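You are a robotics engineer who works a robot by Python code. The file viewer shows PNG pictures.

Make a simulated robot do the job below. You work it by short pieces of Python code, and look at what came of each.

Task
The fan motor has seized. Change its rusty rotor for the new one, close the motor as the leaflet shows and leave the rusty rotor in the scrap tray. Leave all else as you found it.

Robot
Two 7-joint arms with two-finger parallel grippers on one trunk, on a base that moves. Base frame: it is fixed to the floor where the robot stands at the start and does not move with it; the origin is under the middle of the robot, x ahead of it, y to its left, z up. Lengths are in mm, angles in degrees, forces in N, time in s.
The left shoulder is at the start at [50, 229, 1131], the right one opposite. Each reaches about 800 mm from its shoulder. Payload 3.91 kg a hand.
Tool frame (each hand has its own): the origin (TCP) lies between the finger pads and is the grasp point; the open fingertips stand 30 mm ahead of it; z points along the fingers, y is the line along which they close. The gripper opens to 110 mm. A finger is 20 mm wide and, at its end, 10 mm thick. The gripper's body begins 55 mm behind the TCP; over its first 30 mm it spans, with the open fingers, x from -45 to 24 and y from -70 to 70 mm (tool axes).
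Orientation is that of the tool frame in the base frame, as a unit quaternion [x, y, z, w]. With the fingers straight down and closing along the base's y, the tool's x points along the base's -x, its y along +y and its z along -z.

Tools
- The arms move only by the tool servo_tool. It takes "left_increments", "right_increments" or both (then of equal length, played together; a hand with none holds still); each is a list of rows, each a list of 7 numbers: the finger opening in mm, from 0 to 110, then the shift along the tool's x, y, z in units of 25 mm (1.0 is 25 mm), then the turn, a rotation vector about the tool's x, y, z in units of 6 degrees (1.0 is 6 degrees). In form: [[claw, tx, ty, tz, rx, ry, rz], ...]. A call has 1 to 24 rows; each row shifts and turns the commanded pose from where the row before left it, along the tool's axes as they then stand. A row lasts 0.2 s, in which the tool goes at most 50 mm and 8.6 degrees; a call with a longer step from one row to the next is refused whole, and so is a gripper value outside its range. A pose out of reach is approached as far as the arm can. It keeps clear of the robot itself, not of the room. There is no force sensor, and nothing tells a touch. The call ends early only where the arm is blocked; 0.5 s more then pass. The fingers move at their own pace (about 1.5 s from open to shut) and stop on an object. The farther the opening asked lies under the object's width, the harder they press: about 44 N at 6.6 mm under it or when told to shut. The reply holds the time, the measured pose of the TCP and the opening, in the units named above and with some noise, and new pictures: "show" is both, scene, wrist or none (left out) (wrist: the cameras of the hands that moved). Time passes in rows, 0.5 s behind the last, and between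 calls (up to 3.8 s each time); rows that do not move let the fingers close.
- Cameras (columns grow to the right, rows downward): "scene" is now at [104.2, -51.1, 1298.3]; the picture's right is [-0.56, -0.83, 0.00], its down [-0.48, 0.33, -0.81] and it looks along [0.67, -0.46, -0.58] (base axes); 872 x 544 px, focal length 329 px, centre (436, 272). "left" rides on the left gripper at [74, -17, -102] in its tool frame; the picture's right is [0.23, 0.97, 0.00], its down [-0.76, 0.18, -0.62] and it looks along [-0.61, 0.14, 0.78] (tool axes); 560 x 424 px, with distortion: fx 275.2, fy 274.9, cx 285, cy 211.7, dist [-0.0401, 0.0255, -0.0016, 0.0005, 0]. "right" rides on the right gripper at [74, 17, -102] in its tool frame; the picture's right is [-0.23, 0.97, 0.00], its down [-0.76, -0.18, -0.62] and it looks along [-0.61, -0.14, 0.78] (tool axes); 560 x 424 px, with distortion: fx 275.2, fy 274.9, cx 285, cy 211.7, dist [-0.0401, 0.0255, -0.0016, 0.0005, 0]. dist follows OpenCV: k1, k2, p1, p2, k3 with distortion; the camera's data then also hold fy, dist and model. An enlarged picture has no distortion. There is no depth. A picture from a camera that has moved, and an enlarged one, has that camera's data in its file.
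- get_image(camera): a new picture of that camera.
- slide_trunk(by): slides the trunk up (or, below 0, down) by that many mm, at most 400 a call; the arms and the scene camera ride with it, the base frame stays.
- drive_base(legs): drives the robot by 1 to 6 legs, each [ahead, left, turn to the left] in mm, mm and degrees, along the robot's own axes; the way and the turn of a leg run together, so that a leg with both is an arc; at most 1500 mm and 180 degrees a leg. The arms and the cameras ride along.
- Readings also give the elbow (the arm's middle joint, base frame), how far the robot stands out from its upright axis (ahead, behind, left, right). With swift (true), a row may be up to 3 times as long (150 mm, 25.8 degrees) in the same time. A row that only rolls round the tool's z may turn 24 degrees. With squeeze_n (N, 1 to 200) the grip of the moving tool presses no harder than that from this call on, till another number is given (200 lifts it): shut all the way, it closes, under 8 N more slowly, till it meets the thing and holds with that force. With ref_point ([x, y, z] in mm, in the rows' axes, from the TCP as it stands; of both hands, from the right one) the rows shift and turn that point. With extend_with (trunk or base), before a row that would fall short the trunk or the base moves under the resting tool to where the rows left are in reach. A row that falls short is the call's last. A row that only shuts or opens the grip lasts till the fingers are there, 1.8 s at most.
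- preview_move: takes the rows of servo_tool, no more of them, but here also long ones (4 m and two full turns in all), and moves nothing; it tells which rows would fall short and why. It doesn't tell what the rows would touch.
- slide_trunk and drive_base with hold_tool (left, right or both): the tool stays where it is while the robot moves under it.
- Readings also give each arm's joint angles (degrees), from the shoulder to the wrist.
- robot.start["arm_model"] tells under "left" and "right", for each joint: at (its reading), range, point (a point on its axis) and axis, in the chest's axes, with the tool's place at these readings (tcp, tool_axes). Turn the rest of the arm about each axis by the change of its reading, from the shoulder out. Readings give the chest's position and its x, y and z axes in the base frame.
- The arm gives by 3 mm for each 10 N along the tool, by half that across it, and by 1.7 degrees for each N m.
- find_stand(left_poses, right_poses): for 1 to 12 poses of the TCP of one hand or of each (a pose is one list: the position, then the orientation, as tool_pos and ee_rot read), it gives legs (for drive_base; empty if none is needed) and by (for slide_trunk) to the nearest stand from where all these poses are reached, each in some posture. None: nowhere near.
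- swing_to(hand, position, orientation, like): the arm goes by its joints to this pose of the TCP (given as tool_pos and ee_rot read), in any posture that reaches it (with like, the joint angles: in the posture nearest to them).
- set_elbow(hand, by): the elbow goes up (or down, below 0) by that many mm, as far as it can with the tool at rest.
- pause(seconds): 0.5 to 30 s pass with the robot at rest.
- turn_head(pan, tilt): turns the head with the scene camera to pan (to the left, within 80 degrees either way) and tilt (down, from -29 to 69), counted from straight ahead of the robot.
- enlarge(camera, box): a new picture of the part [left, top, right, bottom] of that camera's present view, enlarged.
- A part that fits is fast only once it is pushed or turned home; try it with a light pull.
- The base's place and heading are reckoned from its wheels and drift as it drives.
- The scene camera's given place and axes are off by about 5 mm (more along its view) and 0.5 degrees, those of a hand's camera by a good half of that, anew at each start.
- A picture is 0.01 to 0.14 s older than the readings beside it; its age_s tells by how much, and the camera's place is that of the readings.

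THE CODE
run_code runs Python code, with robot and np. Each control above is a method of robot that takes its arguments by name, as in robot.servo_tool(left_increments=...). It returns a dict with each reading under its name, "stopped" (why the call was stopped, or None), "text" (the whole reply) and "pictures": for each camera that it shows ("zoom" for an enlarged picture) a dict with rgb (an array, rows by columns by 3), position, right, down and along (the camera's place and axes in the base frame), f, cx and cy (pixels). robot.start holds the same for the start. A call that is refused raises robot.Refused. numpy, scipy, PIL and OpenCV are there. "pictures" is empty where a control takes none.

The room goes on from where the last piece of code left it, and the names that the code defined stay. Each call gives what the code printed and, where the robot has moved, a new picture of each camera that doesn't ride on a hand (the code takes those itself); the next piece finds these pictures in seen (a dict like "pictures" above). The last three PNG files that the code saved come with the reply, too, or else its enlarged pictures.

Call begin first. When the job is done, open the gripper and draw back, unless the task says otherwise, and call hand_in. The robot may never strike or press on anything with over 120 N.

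Request:
begin()

```text
The code runs in /workdir/runs/start0.
t: 0.0
left_tool_pos: [352.3, -3.9, 1058.6]
left_ee_rot: [0.0, 1.0, 0.0, 0.0]
left_finger_gap: 110.1
left_joint angles: [104.0, 15.7, -82.5, 105.9, -73.8, 96.9, -87.9]
left_elbow: [340.1, 294.7, 1206.1]
right_tool_pos: [316.0, -365.7, 1070.5]
right_ee_rot: [0.0, 1.0, 0.0, 0.0]
right_finger_gap: 109.8
right_joint angles: [71.7, 82.8, -42.9, 123.3, -75.2, 115.2, -137.2]
right_elbow: [105.6, -537.1, 1128.7]
trunk travel left (down, up): [-351.0, 152.0]
robot x, y, heading: [1.0, 0.3, -0.3]
stands out: [411.0, 295.0, 347.0, 600.0]
chest position: [-0.1, -0.7, 1130.6]
chest axes: [[1.0, 0.0, 0.0], [0.0, 1.0, 0.0], [0.0, 0.0, 1.0]]
head pan, tilt: [-34.3, 35.5]
at 0 s; pictures: scene
```

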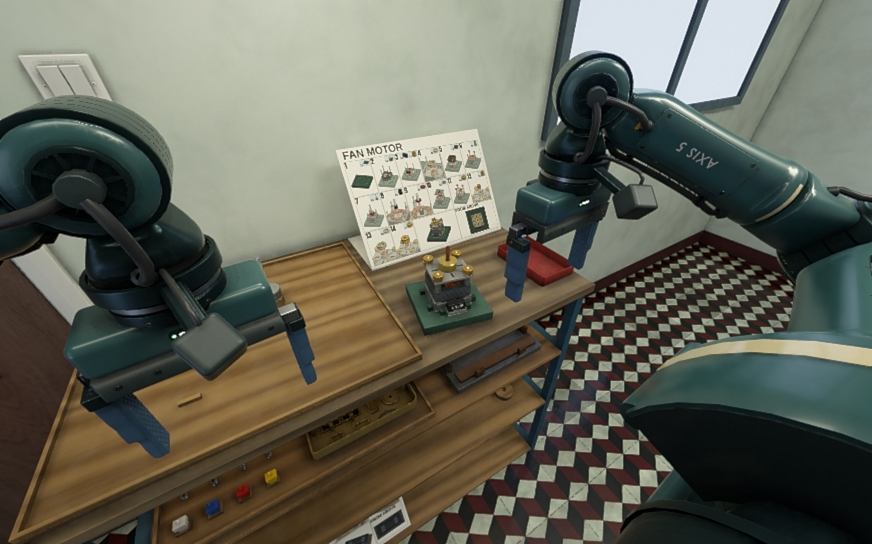

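```python
from PIL import Image
import os
print(robot.start.keys())
print(robot.start['arm_model'])
def save(p,name):
    Image.fromarray(p['rgb']).save(name)
r=robot.enlarge(camera='scene',box=[330,120,510,280]); save(r['pictures']['zoom'],'a.png'); print(r['text'])
r=robot.enlarge(camera='scene',box=[390,230,510,345]); save(r['pictures']['zoom'],'b.png')
print({k:v for k,v in r['pictures']['zoom'].items() if k!='rgb'}, r['pictures']['zoom']['rgb'].shape)
```

```text
dict_keys(['stopped', 'text', 't', 'left_tool_pos', 'left_ee_rot', 'left_finger_gap', 'left_joint angles', 'left_elbow', 'right_tool_pos', 'right_ee_rot', 'right_finger_gap', 'right_joint angles', 'right_elbow', 'trunk travel left (down, up)', 'robot x, y, heading', 'stands out', 'chest position', 'chest axes', 'head pan, tilt', 'pictures', 'arm_model'])
{'left': {'at': [104.03, 15.71, -82.47, 105.93, -73.78, 96.94, -87.88], 'range': [[-66.0, 170.0], [-23.0, 147.0], [-147.0, 147.0], [2.0, 144.0], [-164.0, 164.0], [-115.0, 115.0], [-172.0, 172.0]], 'point': [[50.0, 164.6, 0.0], [50.0, 229.0, 0.0], [136.9, 254.2, 21.7], [344.1, 293.9, 76.2], [359.8, 198.6, 93.3], [352.4, -3.8, 118.0], [352.4, -3.8, 63.0]], 'axis': [[0.0, -1.0, 0.0], [-0.2424, 0.0, 0.9702], [-0.9339, -0.2708, -0.2334], [0.2747, -0.1261, -0.9532], [0.0364, 0.992, -0.1208], [0.9993, -0.0367, -0.0001], [0.0001, 0.0, 1.0]], 'slides': [False, False, False, False, False, False, False], 'tcp': [352.4, -3.8, -72.0], 'tool_axes': [[-1.0, -0.0003, 0.0001], [-0.0003, 1.0, 0.0], [-0.0001, 0.0, -1.0]]}, 'right': {'at': [71.67, 82.82, -42.92, 123.27, -75.17, 115.16, -137.17], 'range': [[-66.0, 170.0], [-23.0, 147.0], [-147.0, 147.0], [2.0, 144.0], [-164.0, 164.0], [-115.0, 115.0], [-172.0, 172.0]], 'point': [[50.0, -164.6, 0.0], [50.0, -229.0, 0.0], [61.0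, -321.3, -3.7], [104.2, -534.9, -2.5], [179.5, -491.5, 42.9], [314.9, -365.9, 129.6], [314.9, -365.9, 74.6]], 'axis': [[0.0, -1.0, 0.0], [-0.3145, 0.0, -0.9493], [0.1186, -0.9922, -0.0393], [-0.4755, -0.0915, 0.8749], [0.6638, 0.6154, 0.4251], [-0.6798, 0.7334, -0.0003], [0.0001, -0.0003, -1.0]], 'slides': [False, False, False, False, False, False, False], 'tcp': [314.9, -366.0, -60.4], 'tool_axes': [[-1.0, 0.0, -0.0001], [0.0, 1.0, -0.0003], [0.0001, -0.0003, -1.0]]}}
3.40 times; it has an f, cx and cy of its own
{'position': array([ 104.2,  -51.1, 1298.3]), 'right': array([-0.5637, -0.826 ,  0.    ]), 'down': array([-0.4798,  0.3274, -0.814 ]), 'along': array([ 0.6723, -0.4588, -0.5809]), 'f': 1555.6, 'cx': 369.8, 'cy': 198.7, 'age_s': 0.045} (544, 872, 3)
at 0 s; pictures: a.png, b.png
```

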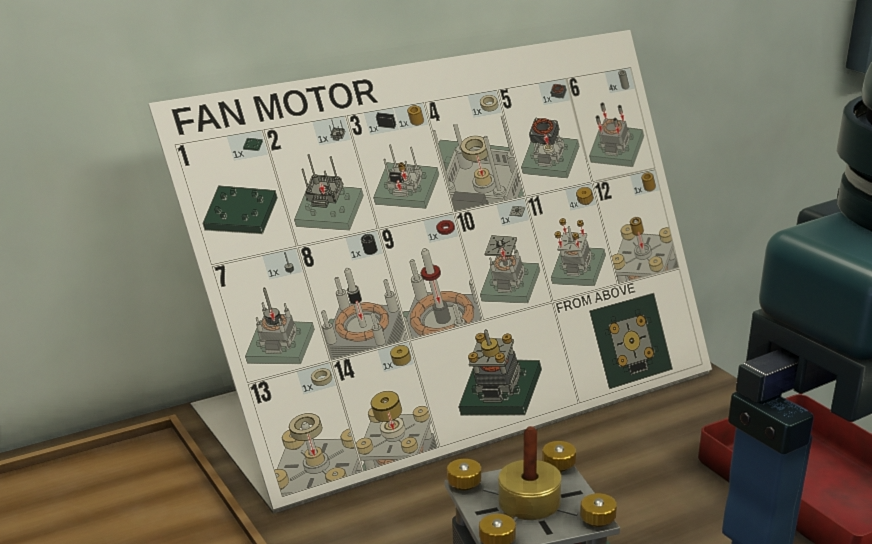

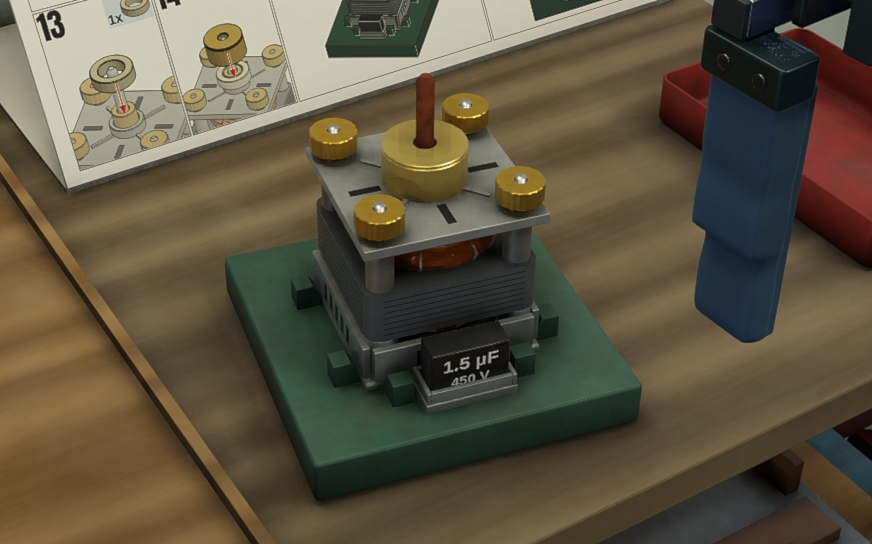

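```python
def zoom(cam,box,name):
    r=robot.enlarge(camera=cam,box=box); p=r['pictures']['zoom']; save(p,name); return p
zoom('scene',[340,140,425,195],'a.png')
zoom('scene',[410,130,495,190],'b.png')
zoom('scene',[352,185,442,245],'c.png')
```

```text
at 0 s; pictures: a.png, b.png, c.png
```

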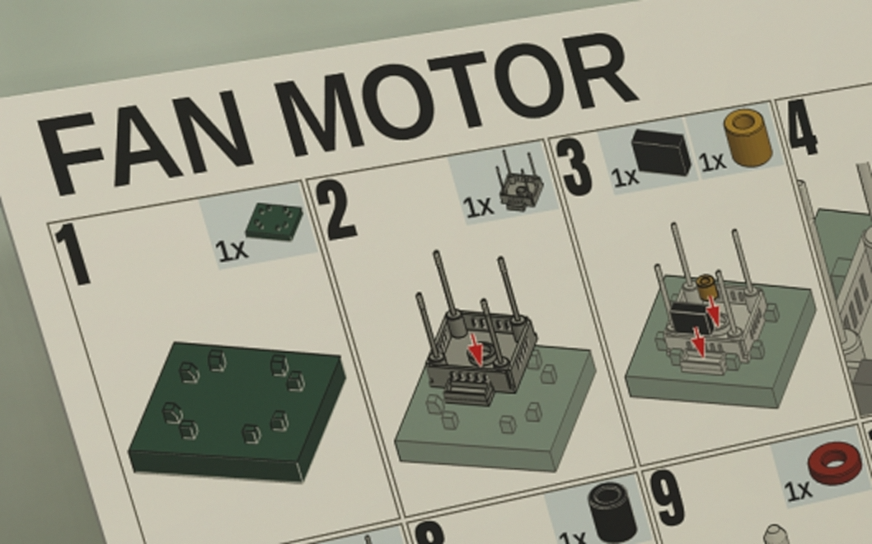

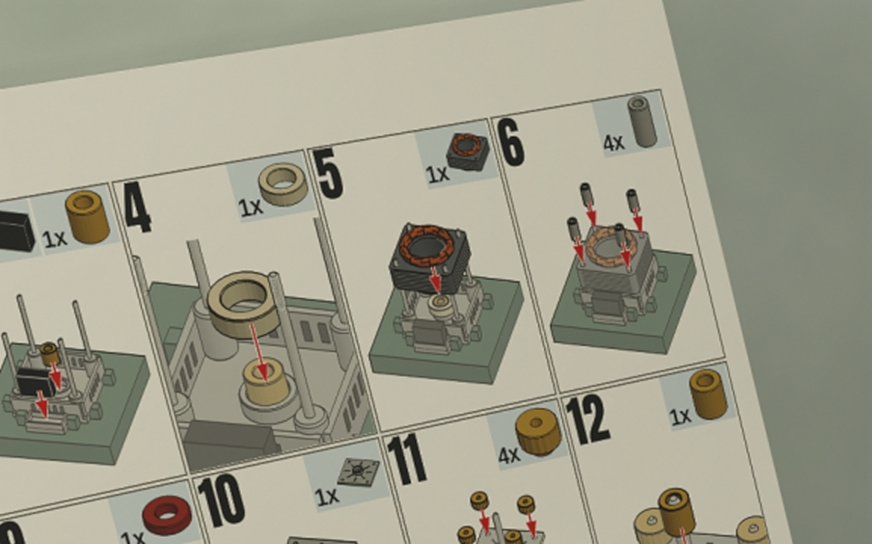

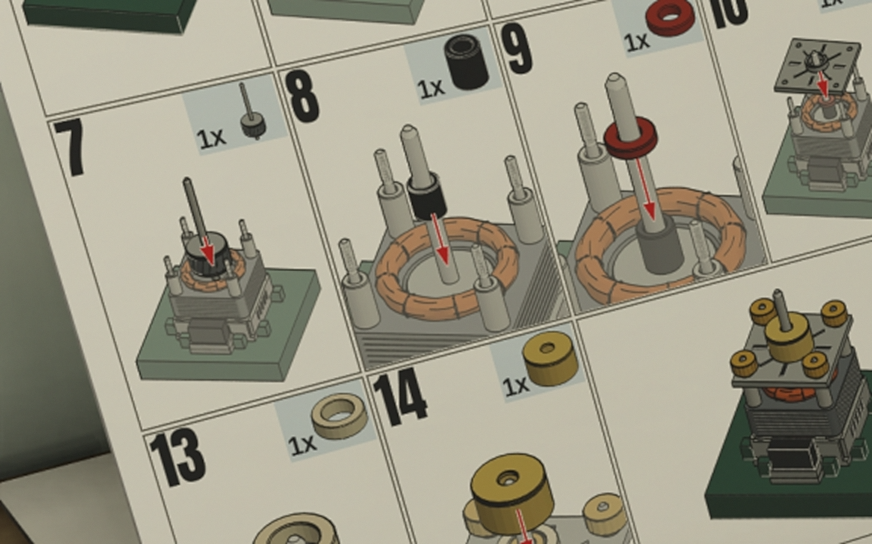

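```python
zoom('scene',[362,215,452,275],'a.png')
for c,n in (('left','b.png'),('right','c.png')):
    r=robot.get_image(camera=c); save(r['pictures'][c],n); print({k:v for k,v in r['pictures'][c].items() if k!='rgb'})
```

```text
{'position': array([ 278.7,  -21.7, 1161.1]), 'right': array([-2.269e-01,  9.739e-01, -7.000e-04]), 'down': array([0.762 , 0.1779, 0.6226]), 'along': array([ 0.6065,  0.1408, -0.7825]), 'f': 275.2, 'cx': 285.0, 'cy': 211.7, 'fy': 274.9, 'dist': array([-0.0401,  0.0255, -0.0016,  0.0005,  0.    ]), 'model': 'radial', 'age_s': 0.022}
{'position': array([ 241.4, -348.6, 1172.4]), 'right': array([ 0.226 ,  0.9741, -0.001 ]), 'down': array([ 0.7616, -0.1761,  0.6236]), 'along': array([ 0.6073, -0.1417, -0.7818]), 'f': 275.2, 'cx': 285.0, 'cy': 211.7, 'fy': 274.9, 'dist': array([-0.0401,  0.0255, -0.0016,  0.0005,  0.    ]), 'model': 'radial', 'age_s': 0.019}
at 0 s; pictures: a.png, b.png, c.png
```

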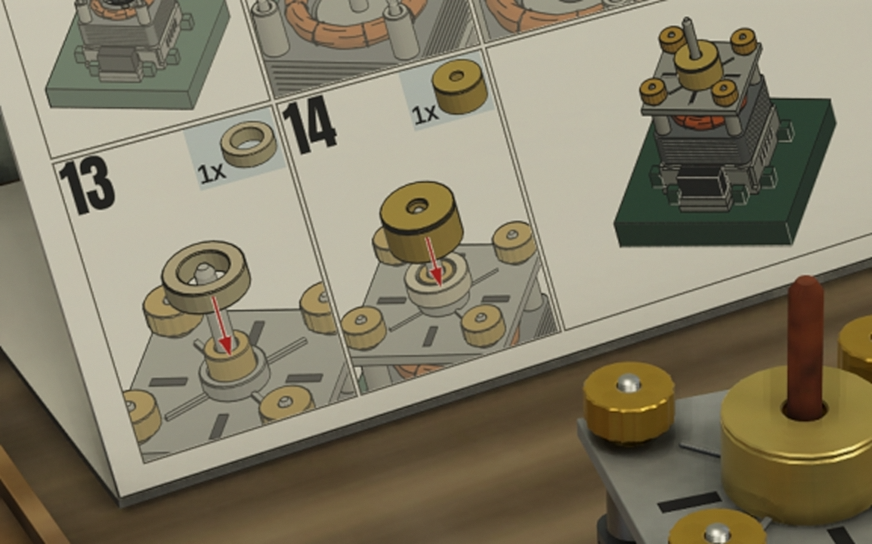

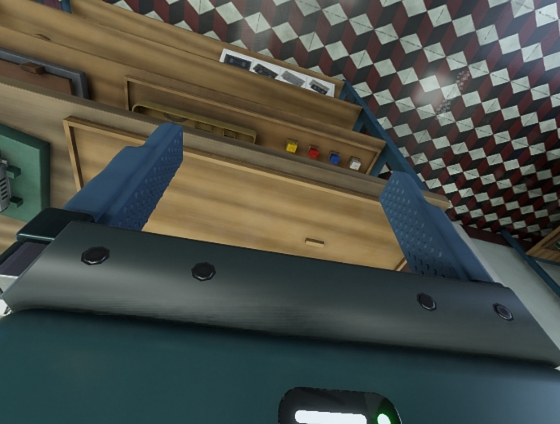

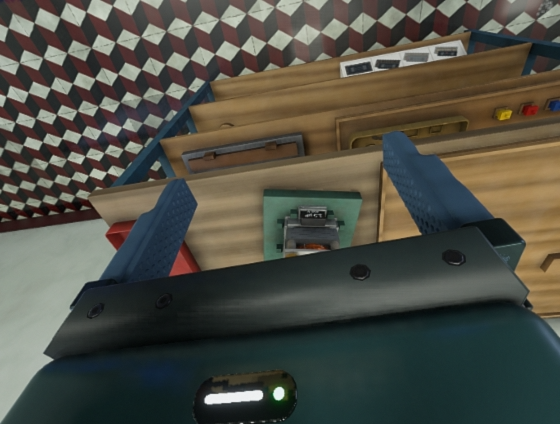

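```python
zoom('scene',[420,165,505,240],'a.png')
zoom('scene',[230,240,350,340],'b.png')
zoom('scene',[0,330,436,544],'c.png')
```

```text
at 0 s; pictures: a.png, b.png, c.png
```

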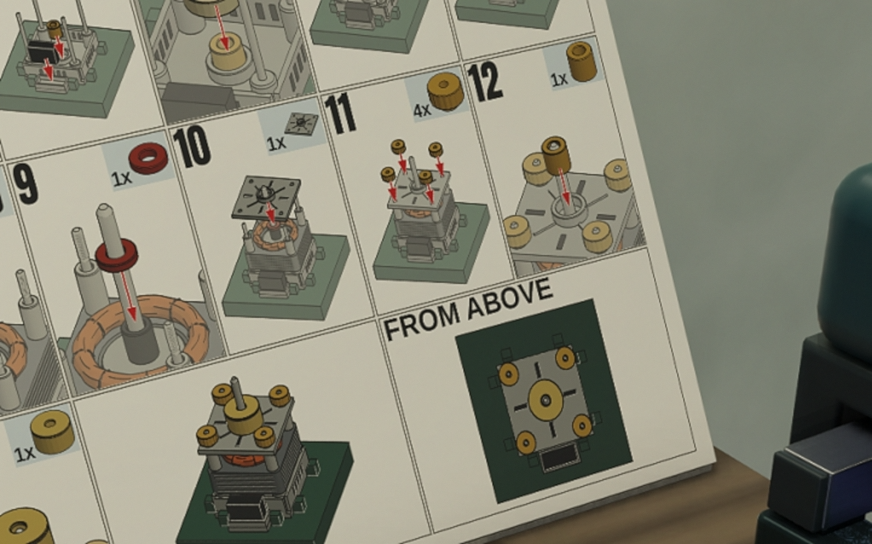

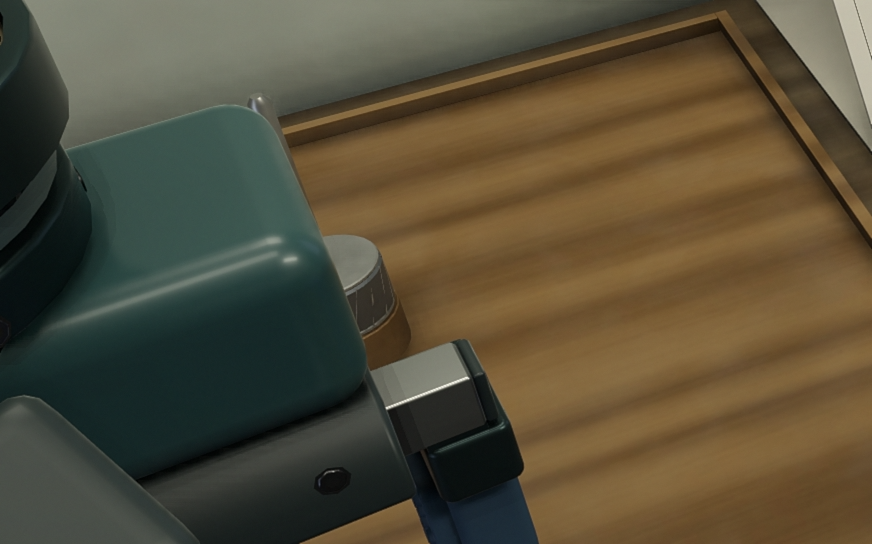

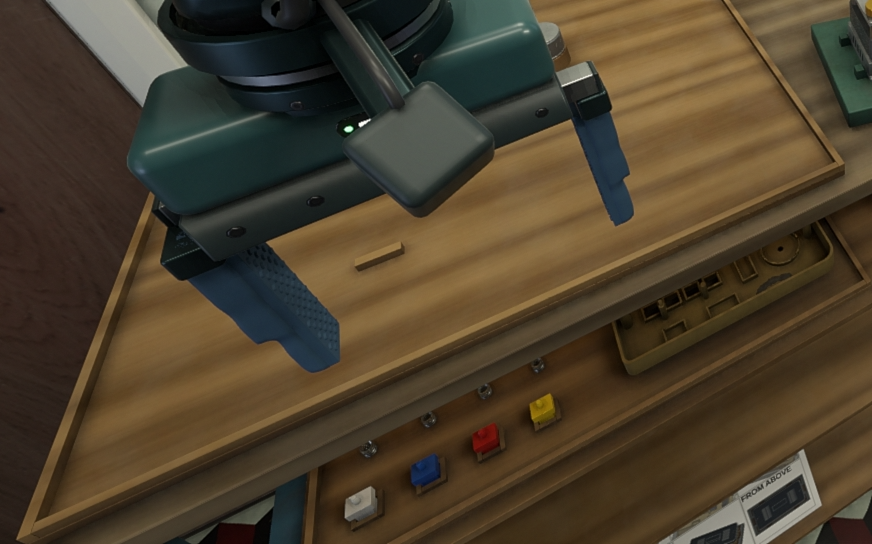

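```python
from scipy.spatial.transform import Rotation as R
import cv2
S=dict(robot.start)
def upd(r):
    for k,v in r.items():
        if k not in('pictures','text'): S[k]=v
    return r
def pose(h):
    return np.array(S[h+'_tool_pos'],float), R.from_quat(S[h+'_ee_rot'])
G={'left':110.,'right':110.}
DOWN=R.from_quat([0,1,0,0])
def Rz(a): return R.from_euler('z',a,degrees=True)
def rows_to(p0,R0,p1,R1,g,step=40,astep=8):
    d=np.array(p1,float)-p0
    rv=(R0.inv()*R1).as_rotvec()
    n=int(max(1,np.ceil(np.linalg.norm(d)/step),np.ceil(np.degrees(np.linalg.norm(rv))/astep)))
    rows=[];Rc=R0
    for i in range(n):
        t=Rc.inv().apply(d/n)/25
        rows.append([float(g),*t.tolist(),*(np.degrees(rv/n)/6).tolist()])
        Rc=Rc*R.from_rotvec(rv/n)
    return rows
def play(h,rows,**kw):
    r=None
    for i in range(0,len(rows),24):
        r=upd(robot.servo_tool(**{h+'_increments':rows[i:i+24]},**kw))
        if r['stopped']:
            print('STOPPED',r['stopped']);break
    return r
def go(h,p,Rt=None,g=None,step=40,astep=8,v=True,**kw):
    p0,R0=pose(h)
    if Rt is None: Rt=R0
    if g is not None: G[h]=g
    r=play(h,rows_to(p0,R0,p,Rt,G[h],step,astep),**kw)
    if v: rep(h)
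    return r
def rep(h):
    p,Rr=pose(h)
    e=(Rr*DOWN.inv()).as_euler('xyz',degrees=True)
    print(h,np.round(p,1),'eul',np.round(e,1),'gap',S[h+'_finger_gap'],'t',S['t'])
r=go('left',[330,250,1080])
print(r['text'])
r=upd(robot.turn_head(pan=-5,tilt=40))
```

```text
left [ 327.6  251.2 1080.6] eul [-0.1  0.   0. ] gap 110.1 t 1.9
t: 1.9
left_tool_pos: [327.6, 251.2, 1080.6]
left_ee_rot: [0.0, 1.0, -0.001, 0.0]
left_finger_gap: 110.1
left_joint angles: [102.1, 64.8, -73.3, 126.3, -68.5, 108.5, -114.1]
left_elbow: [194.0, 501.7, 1167.9]
right_tool_pos: [316.0, -365.9, 1070.4]
right_ee_rot: [0.0, 1.0, 0.0, 0.0]
right_finger_gap: 109.8
right_joint angles: [71.7, 82.8, -42.9, 123.2, -75.1, 115.3, -137.1]
right_elbow: [105.6, -537.1, 1128.7]
left joints allow a turn about the tool's z of: [60.0, -290.0]
trunk travel left (down, up): [-351.0, 152.0]
robot x, y, heading: [1.0, 0.3, -0.3]
stands out: [372.0, 295.0, 566.0, 601.0]
chest position: [0.0, -0.8, 1130.1]
chest axes: [[1.0, -0.0001, -0.0001], [0.0001, 1.0, 0.0002], [0.0001, -0.0002, 1.0]]
head pan, tilt: [-34.3, 35.5]
at 3 s; pictures: scene
```

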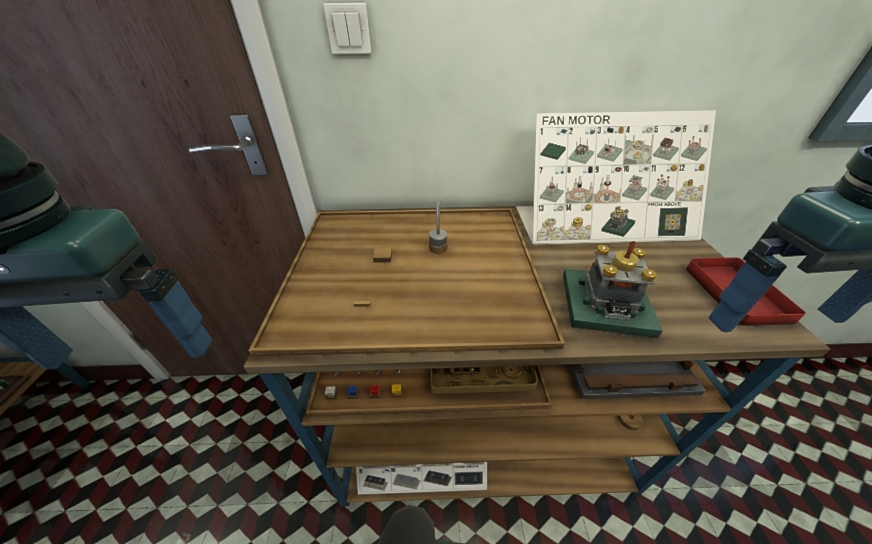

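```python
print({k:v for k,v in seen['scene'].items() if k!='rgb'})
pA=zoom('scene',[340,190,480,320],'a.png')
pB=zoom('scene',[550,225,690,345],'b.png')
pC=zoom('scene',[670,235,830,345],'c.png')
for p in (pA,pB,pC): print({k:v for k,v in p.items() if k!='rgb'})
```

```text
{'position': array([ 116.7,   -7.8, 1290.7]), 'right': array([-0.0898, -0.996 ,  0.    ]), 'down': array([-0.6405,  0.0578, -0.7658]), 'along': array([ 0.7627, -0.0688, -0.6431]), 'f': 328.8, 'cx': 436.0, 'cy': 272.0, 'age_s': 0.025}
{'position': array([ 116.7,   -7.8, 1290.7]), 'right': array([-0.0898, -0.996 ,  0.    ]), 'down': array([-0.6405,  0.0578, -0.7658]), 'along': array([ 0.7627, -0.0688, -0.6431]), 'f': 1376.1, 'cx': 544.8, 'cy': 343.1, 'age_s': 0.025}
{'position': array([ 116.7,   -7.8, 1290.7]), 'right': array([-0.0898, -0.996 ,  0.    ]), 'down': array([-0.6405,  0.0578, -0.7658]), 'along': array([ 0.7627, -0.0688, -0.6431]), 'f': 1490.8, 'cx': -398.1, 'cy': 213.1, 'age_s': 0.025}
{'position': array([ 116.7,   -7.8, 1290.7]), 'right': array([-0.0898, -0.996 ,  0.    ]), 'down': array([-0.6405,  0.0578, -0.7658]), 'along': array([ 0.7627, -0.0688, -0.6431]), 'f': 1626.3, 'cx': -1116.9, 'cy': 183.0, 'age_s': 0.025}
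at 3 s; pictures: a.png, b.png, c.png
```

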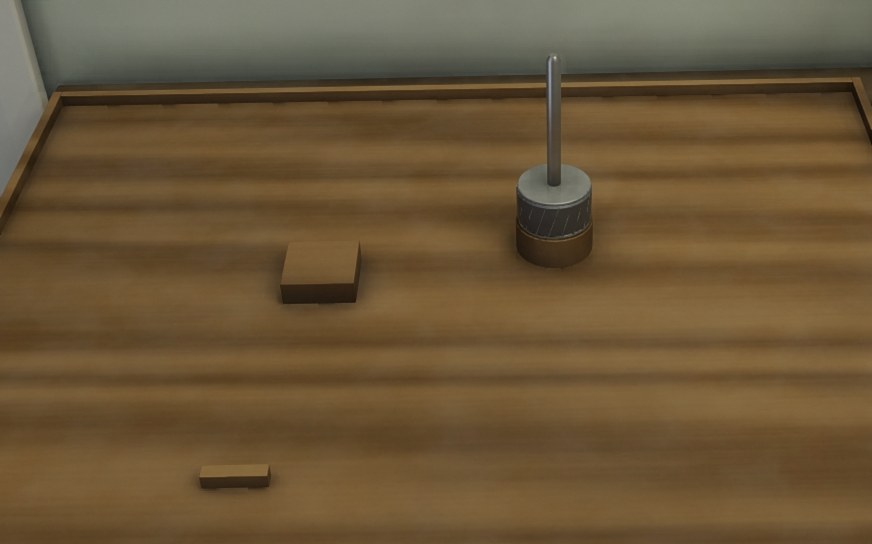

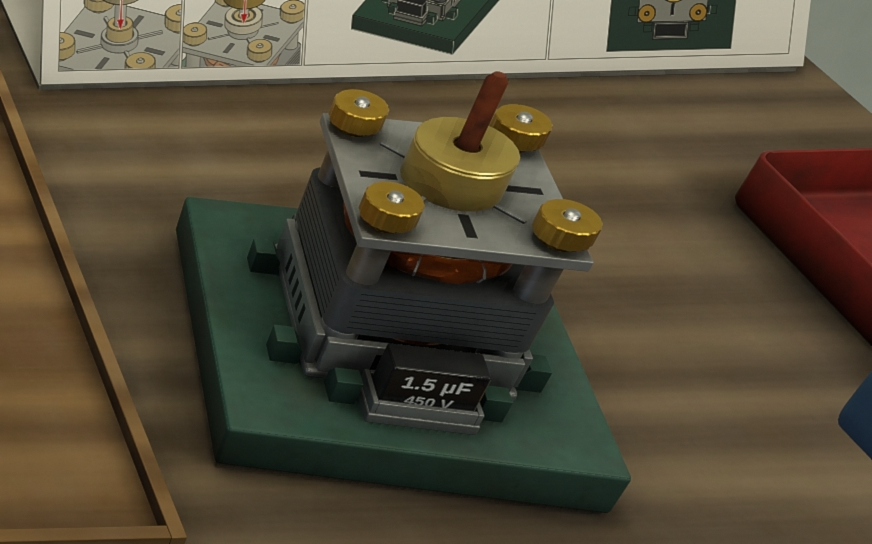

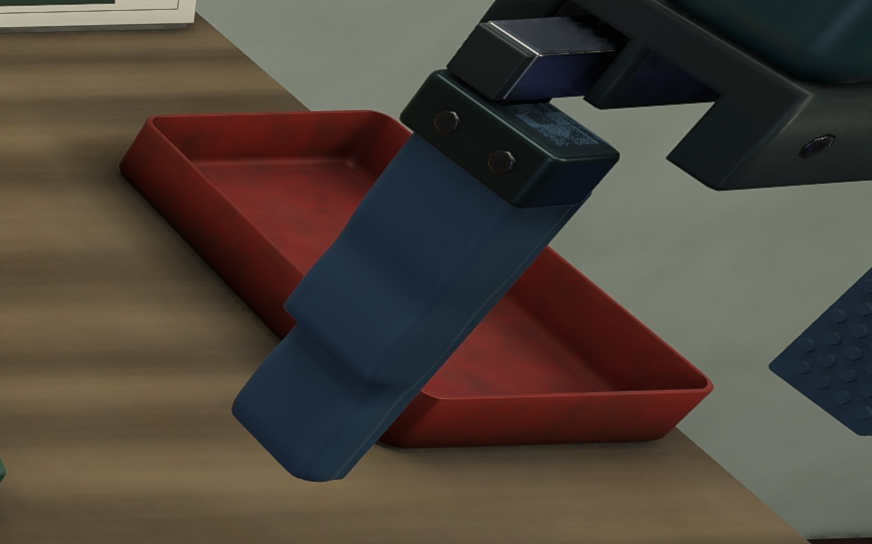

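```python
def ray(p,u,v):
    if 'dist' in p and p.get('dist') is not None:
        K=np.array([[p['f'],0,p['cx']],[0,p.get('fy',p['f']),p['cy']],[0,0,1]])
        x,y=cv2.undistortPoints(np.array([[[u,v]]],float),K,np.array(p['dist'],float))[0,0]
    else:
        x=(u-p['cx'])/p['f'];y=(v-p['cy'])/p['f']
    d=x*np.array(p['right'])+y*np.array(p['down'])+np.array(p['along'])
    return np.array(p['position'],float),d/np.linalg.norm(d)
def onz(p,u,v,z):
    o,d=ray(p,u,v); return o+d*(z-o[2])/d[2]
def tri(*obs):
    A=np.zeros((3,3));b=np.zeros(3);L=[]
    for p,u,v in obs:
        o,d=ray(p,u,v);M=np.eye(3)-np.outer(d,d);A+=M;b+=M@o;L.append((o,M))
    X=np.linalg.solve(A,b)
    return np.round(X,1),[round(float(np.linalg.norm(M@(X-o))),2) for o,M in L]
def proj(p,X):
    X=np.atleast_2d(np.array(X,float))-np.array(p['position'])
    c=np.stack([X@np.array(p['right']),X@np.array(p['down']),X@np.array(p['along'])],1)
    if 'dist' in p and p.get('dist') is not None:
        K=np.array([[p['f'],0,p['cx']],[0,p.get('fy',p['f']),p['cy']],[0,0,1]])
        return cv2.projectPoints(c,np.zeros(3),np.zeros(3),K,np.array(p['dist'],float))[0][:,0]
    return np.stack([p['cx']+p['f']*c[:,0]/c[:,2],p['cy']+p['f']*c[:,1]/c[:,2]],1)
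def img(c,name=None):
    r=robot.get_image(camera=c); p=r['pictures'][c]
    if name: save(p,name)
    return p
pR=zoom('right',[240,170,380,280],'a.png')
print({k:v for k,v in pR.items() if k!='rgb'},pR['rgb'].shape)
```

```text
{'position': array([ 241.4, -348.6, 1172.4]), 'right': array([ 0.226 ,  0.9742, -0.001 ]), 'down': array([ 0.7616, -0.1761,  0.6236]), 'along': array([ 0.6073, -0.1417, -0.7818]), 'f': 1043.3, 'cx': 184.4, 'cy': 158.7, 'age_s': 0.033} (420, 560, 3)
at 3 s; pictures: a.png
```

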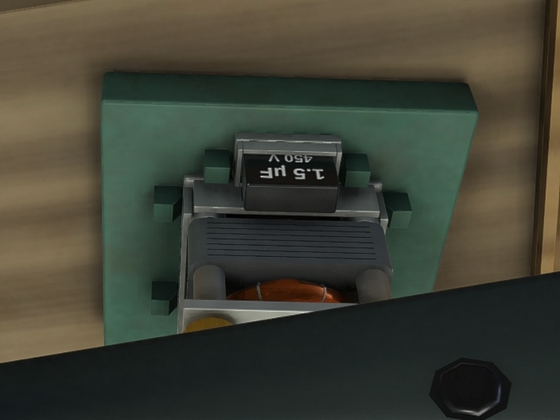

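```python
print('FL top',tri((pB,227,432),(pR,478,112)))
print('FR top',tri((pB,630,479),(pR,102,99)))
print('FL bot',tri((pB,217,463),(pR,467,83)))
print('FR bot',tri((pB,611,512),(pR,104,72)))
p0=dict(position=np.array([104.2,-51.1,1298.3]),right=np.array([-0.5637,-0.826,0]),down=np.array([-0.4798,0.3274,-0.814]),along=np.array([0.6723,-0.4588,-0.5809]),f=1555.6,cx=369.8,cy=198.7)
print('tip',tri((pB,497,77),(p0,426,77)))
print('FL top',tri((pB,227,432),(p0,316,466)))
print('FR top',tri((pB,630,479),(p0,641,388)))
```

```text
FL top (array([ 495.3, -292.2,  843.3]), [3.8, 3.8])
FR top (array([ 452.8, -430.8,  849.7]), [3.47, 3.47])
FL bot (array([ 494.3, -292.5,  825.2]), [3.57, 3.57])
FR bot (array([ 452.5, -431.4,  830.9]), [3.94, 3.94])
tip (array([ 511.7, -354.5,  994.1]), [1.2, 1.2])
FL top (array([ 467.2, -273.6,  869.9]), [0.67, 0.67])
FR top (array([ 417.9, -392.2,  887.5]), [1.71, 1.71])
at 3 s; pictures: none, as the robot has not moved
```

```python
sc=seen['scene']
for n,(u,v) in dict(tFL=(244,365),tFR=(828,349),trayFL=(250,350),trayFR=(564,347),trayBR=(513,208),trayBL=(319,212),leafL=(533,244),leafR=(702,240)).items():
    print(n,np.round(onz(sc,u,v,828)))
print('rotor holder',onz(pA,555,250,832), 'block',onz(pA,320,290,832),'bar',onz(pA,235,485,832))
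for uv in ((120,172),(388,447),(665,438)): print('scrap',onz(pC,*uv,828))
r=upd(robot.turn_head(pan=-10,tilt=69))
```

```text
tFL [458. 277. 828.]
tFR [ 401. -707.  828.]
trayFL [488. 277. 828.]
trayFR [ 446. -259.  828.]
trayBR [ 928. -301.  828.]
trayBL [955. 245. 828.]
leafL [ 750. -302.  828.]
leafR [ 729. -724.  828.]
rotor holder [741.47317139 -69.93312834 832.        ] block [716.35194586  60.73881706 832.        ] bar [572.09819829  94.7236445  832.        ]
scrap [ 623.50967145 -607.43368445  828.        ]
scrap [ 463.76705766 -599.31948274  828.        ]
scrap [ 458.57012373 -705.65032632  828.        ]
at 5 s; pictures: scene
```

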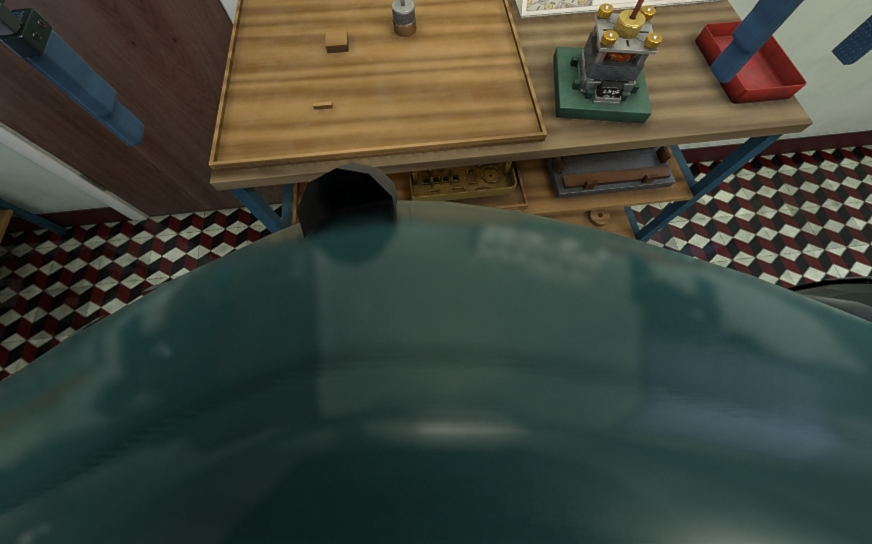

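```python
upd(robot.turn_head(pan=-15,tilt=40))
r=go('left',[260,330,1080],R.from_euler('y',20,degrees=True)*DOWN)
print(S['stands out'])
pL=img('left','a.png')
```

```text
left [ 260.8  329.7 1079.4] eul [-0.1 19.9 -0. ] gap 110.1 t 7.2
[383.0, 295.0, 594.0, 600.0]
at 7 s; pictures: scene, a.png
```

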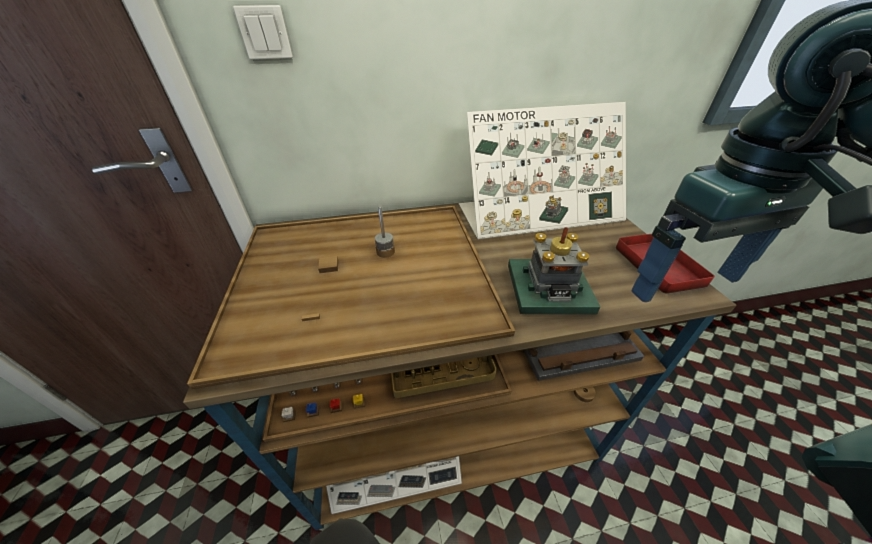

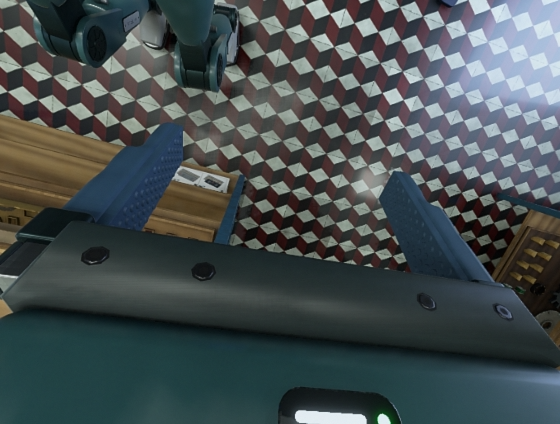

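```python
for z in (200,350,500,650):
    print(z,'knee',np.round(onz(pL,200,89,z)),np.round(onz(pL,80,67,z)),'shelf',np.round(onz(pL,243,174,z)))
print(robot.find_stand(left_poses=[[741,-70,950,0,1,0,0],[530,-370,1050,0,1,0,0]],right_poses=[[530,-370,930,0,1,0,0],[540,-650,950,0,1,0,0],[520,-180,860,0,1,0,0]])['text'])
print(robot.find_stand(right_poses=[[741,-70,950,0,1,0,0],[530,-370,930,0,1,0,0],[540,-650,950,0,1,0,0],[520,-180,860,0,1,0,0]])['text'])
```

```text
200 knee [187.  92. 200.] [ 205. -278.  200.] shelf [439. 278. 200.]
350 knee [193. 125. 350.] [ 209. -190.  350.] shelf [407. 283. 350.]
500 knee [200. 158. 500.] [ 212. -102.  500.] shelf [376. 288. 500.]
650 knee [206. 191. 650.] [216. -13. 650.] shelf [344. 293. 650.]
legs: [[150.0, -75.0, 0.0], [0.0, 0.0, -30.0]]
by: 0.0
legs: [[150.0, -75.0, 0.0], [0.0, 0.0, 30.0]]
by: 0.0
at 7 s; pictures: scene
```

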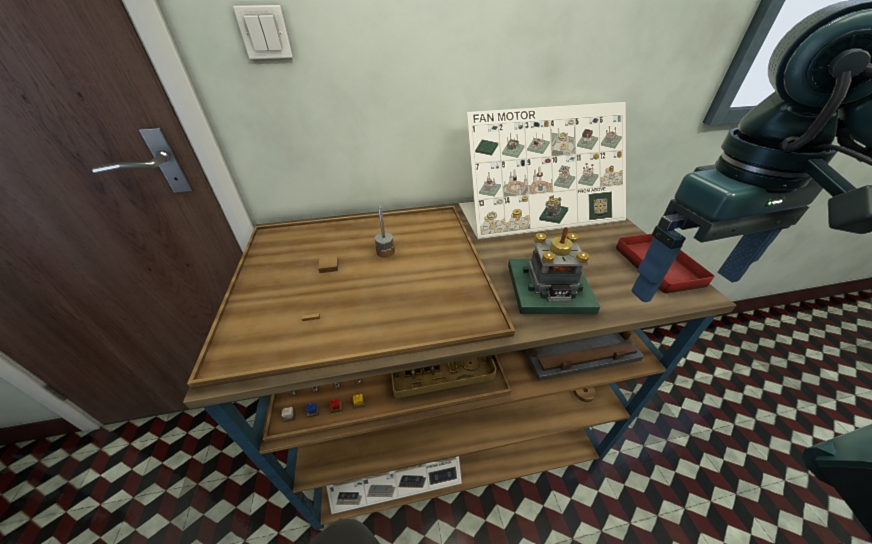

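```python
go('left',[300,280,1090],DOWN)
r=upd(robot.drive_base(legs=[[0,-220,0],[125,0,0]]))
print(r['text'])
r=upd(robot.turn_head(pan=-10,tilt=42))
```

```text
left [ 301.7  280.4 1091.7] eul [-0.1  0.1 -0. ] gap 110.1 t 8.4
t: 12.1
left_tool_pos: [429.1, 57.4, 1091.8]
left_ee_rot: [0.001, 1.0, 0.0, -0.002]
left_finger_gap: 110.1
left_joint angles: [140.9, 71.4, -112.6, 129.2, -61.3, 100.7, -122.7]
left_elbow: [256.8, 293.1, 1221.3]
right_tool_pos: [441.4, -588.5, 1070.2]
right_ee_rot: [0.001, 1.0, 0.0, 0.0]
right_finger_gap: 109.8
right_joint angles: [71.2, 82.9, -42.7, 123.4, -75.3, 115.0, -137.2]
right_elbow: [230.7, -756.5, 1130.9]
trunk travel left (down, up): [-352.0, 151.0]
robot x, y, heading: [124.2, -227.3, -0.1]
stands out: [363.0, 295.0, 583.0, 601.0]
chest position: [126.7, -221.6, 1132.3]
chest axes: [[1.0, -0.0016, -0.0003], [0.0016, 1.0, 0.0001], [0.0003, -0.0001, 1.0]]
head pan, tilt: [-14.9, 40.0]
at 13 s; pictures: scene
```

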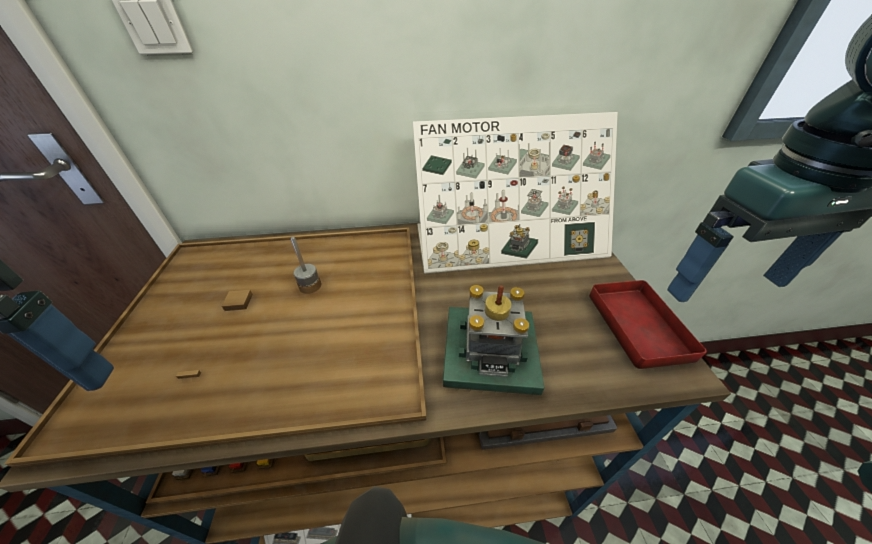

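```python
zoom('scene',[485,172,615,222],'a.png')
zoom('scene',[420,175,550,270],'b.png')
pM=zoom('scene',[440,275,560,395],'c.png')
print({k:v for k,v in pM.items() if k!='rgb'})
```

```text
{'position': array([ 241.1, -237.5, 1289.6]), 'right': array([-0.1776, -0.9841,  0.    ]), 'down': array([-0.6567,  0.1185, -0.7448]), 'along': array([ 0.733 , -0.1323, -0.6673]), 'f': 1490.8, 'cx': 145.9, 'cy': -13.6, 'age_s': 0.034}
at 13 s; pictures: a.png, b.png, c.png
```

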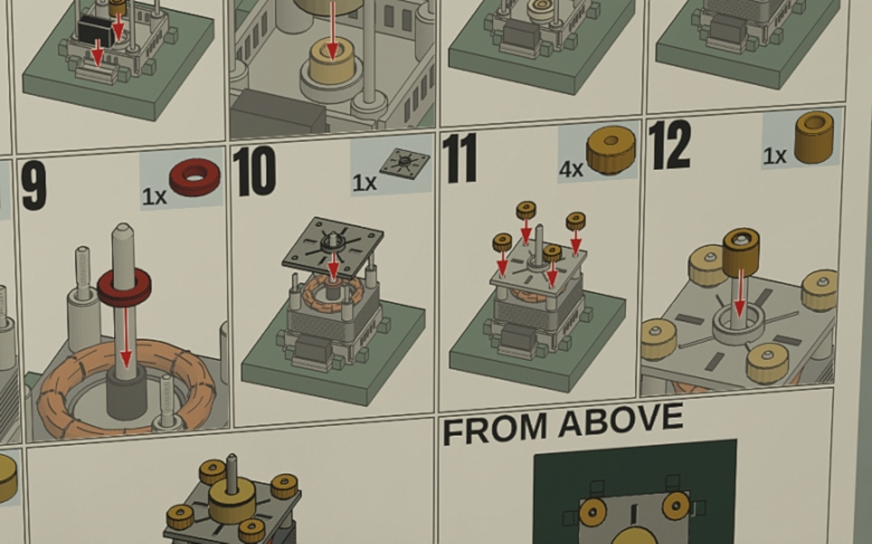

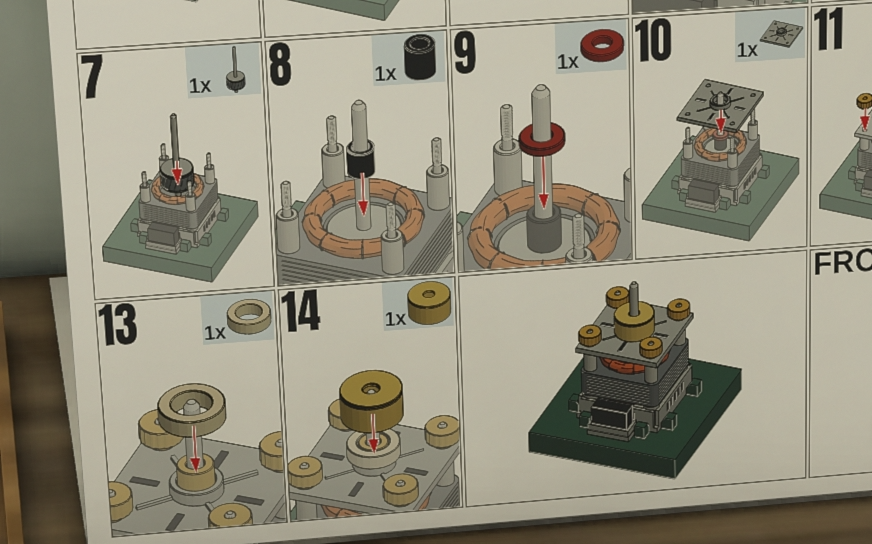

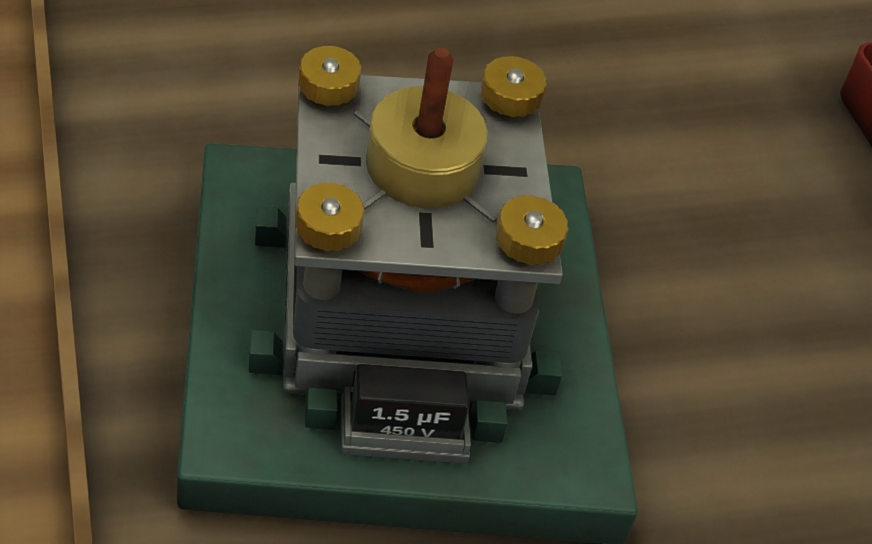

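```python
def goc(h,p,Rt=None,g=None,tol=0.35,n=3,v=True,**kw):
    p=np.array(p,float)
    if Rt is None: Rt=pose(h)[1]
    r=go(h,p,Rt,g,v=False,**kw)
    for i in range(n):
        if r['stopped']: break
        p1,R1=pose(h)
        e=np.linalg.norm(p1-p);a=np.degrees((R1.inv()*Rt).magnitude())
        if e<tol and a<0.25: break
        if e>6 or a>4: print('large residual',e,a);break
        r=go(h,p,Rt,v=False)
    if v: rep(h)
    return r
def ori(yaw,pitch=0,roll=0):
    return Rz(yaw)*R.from_euler('y',pitch,degrees=True)*R.from_euler('x',roll,degrees=True)*DOWN
print(onz(pM,440,52,995))
go('right',[520,-365,1060],ori(-15))
for i in range(3):
    go('right',[520,-365,1060],ori(-15))
print(S['right_joint angles'],S['right_elbow'])
p=img('right','a.png')
```

```text
[ 522.65192096 -372.6758548   995.        ]
right [ 517.5 -363.6 1060.2] eul [ -0.1   0.1 -14.7] gap 109.8 t 14.9
right [ 522.3 -366.3 1060.4] eul [ -0.1   0.1 -15.3] gap 109.8 t 15.5
right [ 519.1 -364.8 1060.8] eul [  0.5  -0.4 -15.2] gap 109.8 t 15.9
right [ 521.5 -364.7 1058.5] eul [ -0.    0.1 -14.6] gap 109.8 t 16.3
[99.6, 40.8, -79.0, 112.2, -76.4, 103.1, -91.7] [421.6, -640.1, 1177.9]
at 16 s; pictures: scene, a.png
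```

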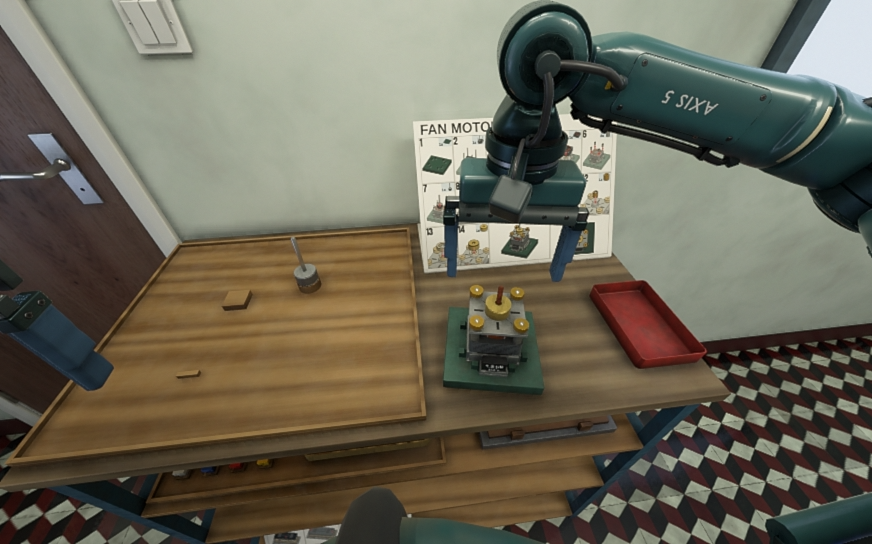

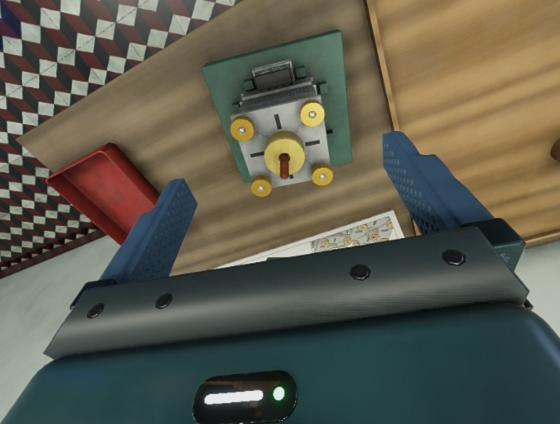

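```python
for i in range(3):
    upd(robot.pause(seconds=0.5)); rep('right')
print('zero rows')
for i in range(2):
    play('right',[[110,0,0,0,0,0,0]]*2); rep('right')
print('small steps -x (tool +x)')
for i in range(4):
    play('right',[[110,0.02,0,0,0,0,0]]); rep('right')
    upd(robot.pause(seconds=0.5)); rep('right')
```

```text
right [ 521.3 -364.7 1058.4] eul [ -0.    0.1 -14.6] gap 109.8 t 16.8
right [ 521.3 -364.7 1058.5] eul [ -0.    0.1 -14.6] gap 109.8 t 17.3
right [ 521.3 -364.7 1058.5] eul [ -0.    0.1 -14.6] gap 109.8 t 17.8
zero rows
right [ 521.3 -364.7 1058.5] eul [ -0.    0.1 -14.6] gap 109.8 t 18.3
right [ 521.3 -364.7 1058.5] eul [ -0.    0.1 -14.6] gap 109.8 t 18.8
small steps -x (tool +x)
right [ 521.3 -364.7 1058.5] eul [ -0.    0.1 -14.6] gap 109.8 t 19.1
right [ 521.3 -364.7 1058.5] eul [ -0.    0.1 -14.6] gap 109.8 t 19.6
right [ 521.3 -364.7 1058.5] eul [ -0.    0.1 -14.6] gap 109.8 t 19.9
right [ 521.3 -364.7 1058.5] eul [ -0.    0.1 -14.6] gap 109.8 t 20.4
right [ 519.  -365.7 1058.6] eul [ -0.    0.1 -14.6] gap 109.8 t 20.8
right [ 519.1 -365.7 1058.7] eul [ -0.    0.1 -14.6] gap 109.8 t 21.3
right [ 519.1 -365.8 1058.7] eul [ -0.    0.1 -14.6] gap 109.8 t 21.6
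right [ 519.1 -365.8 1058.7] eul [ -0.    0.1 -14.6] gap 109.8 t 22.1
at 22 s; pictures: scene
```

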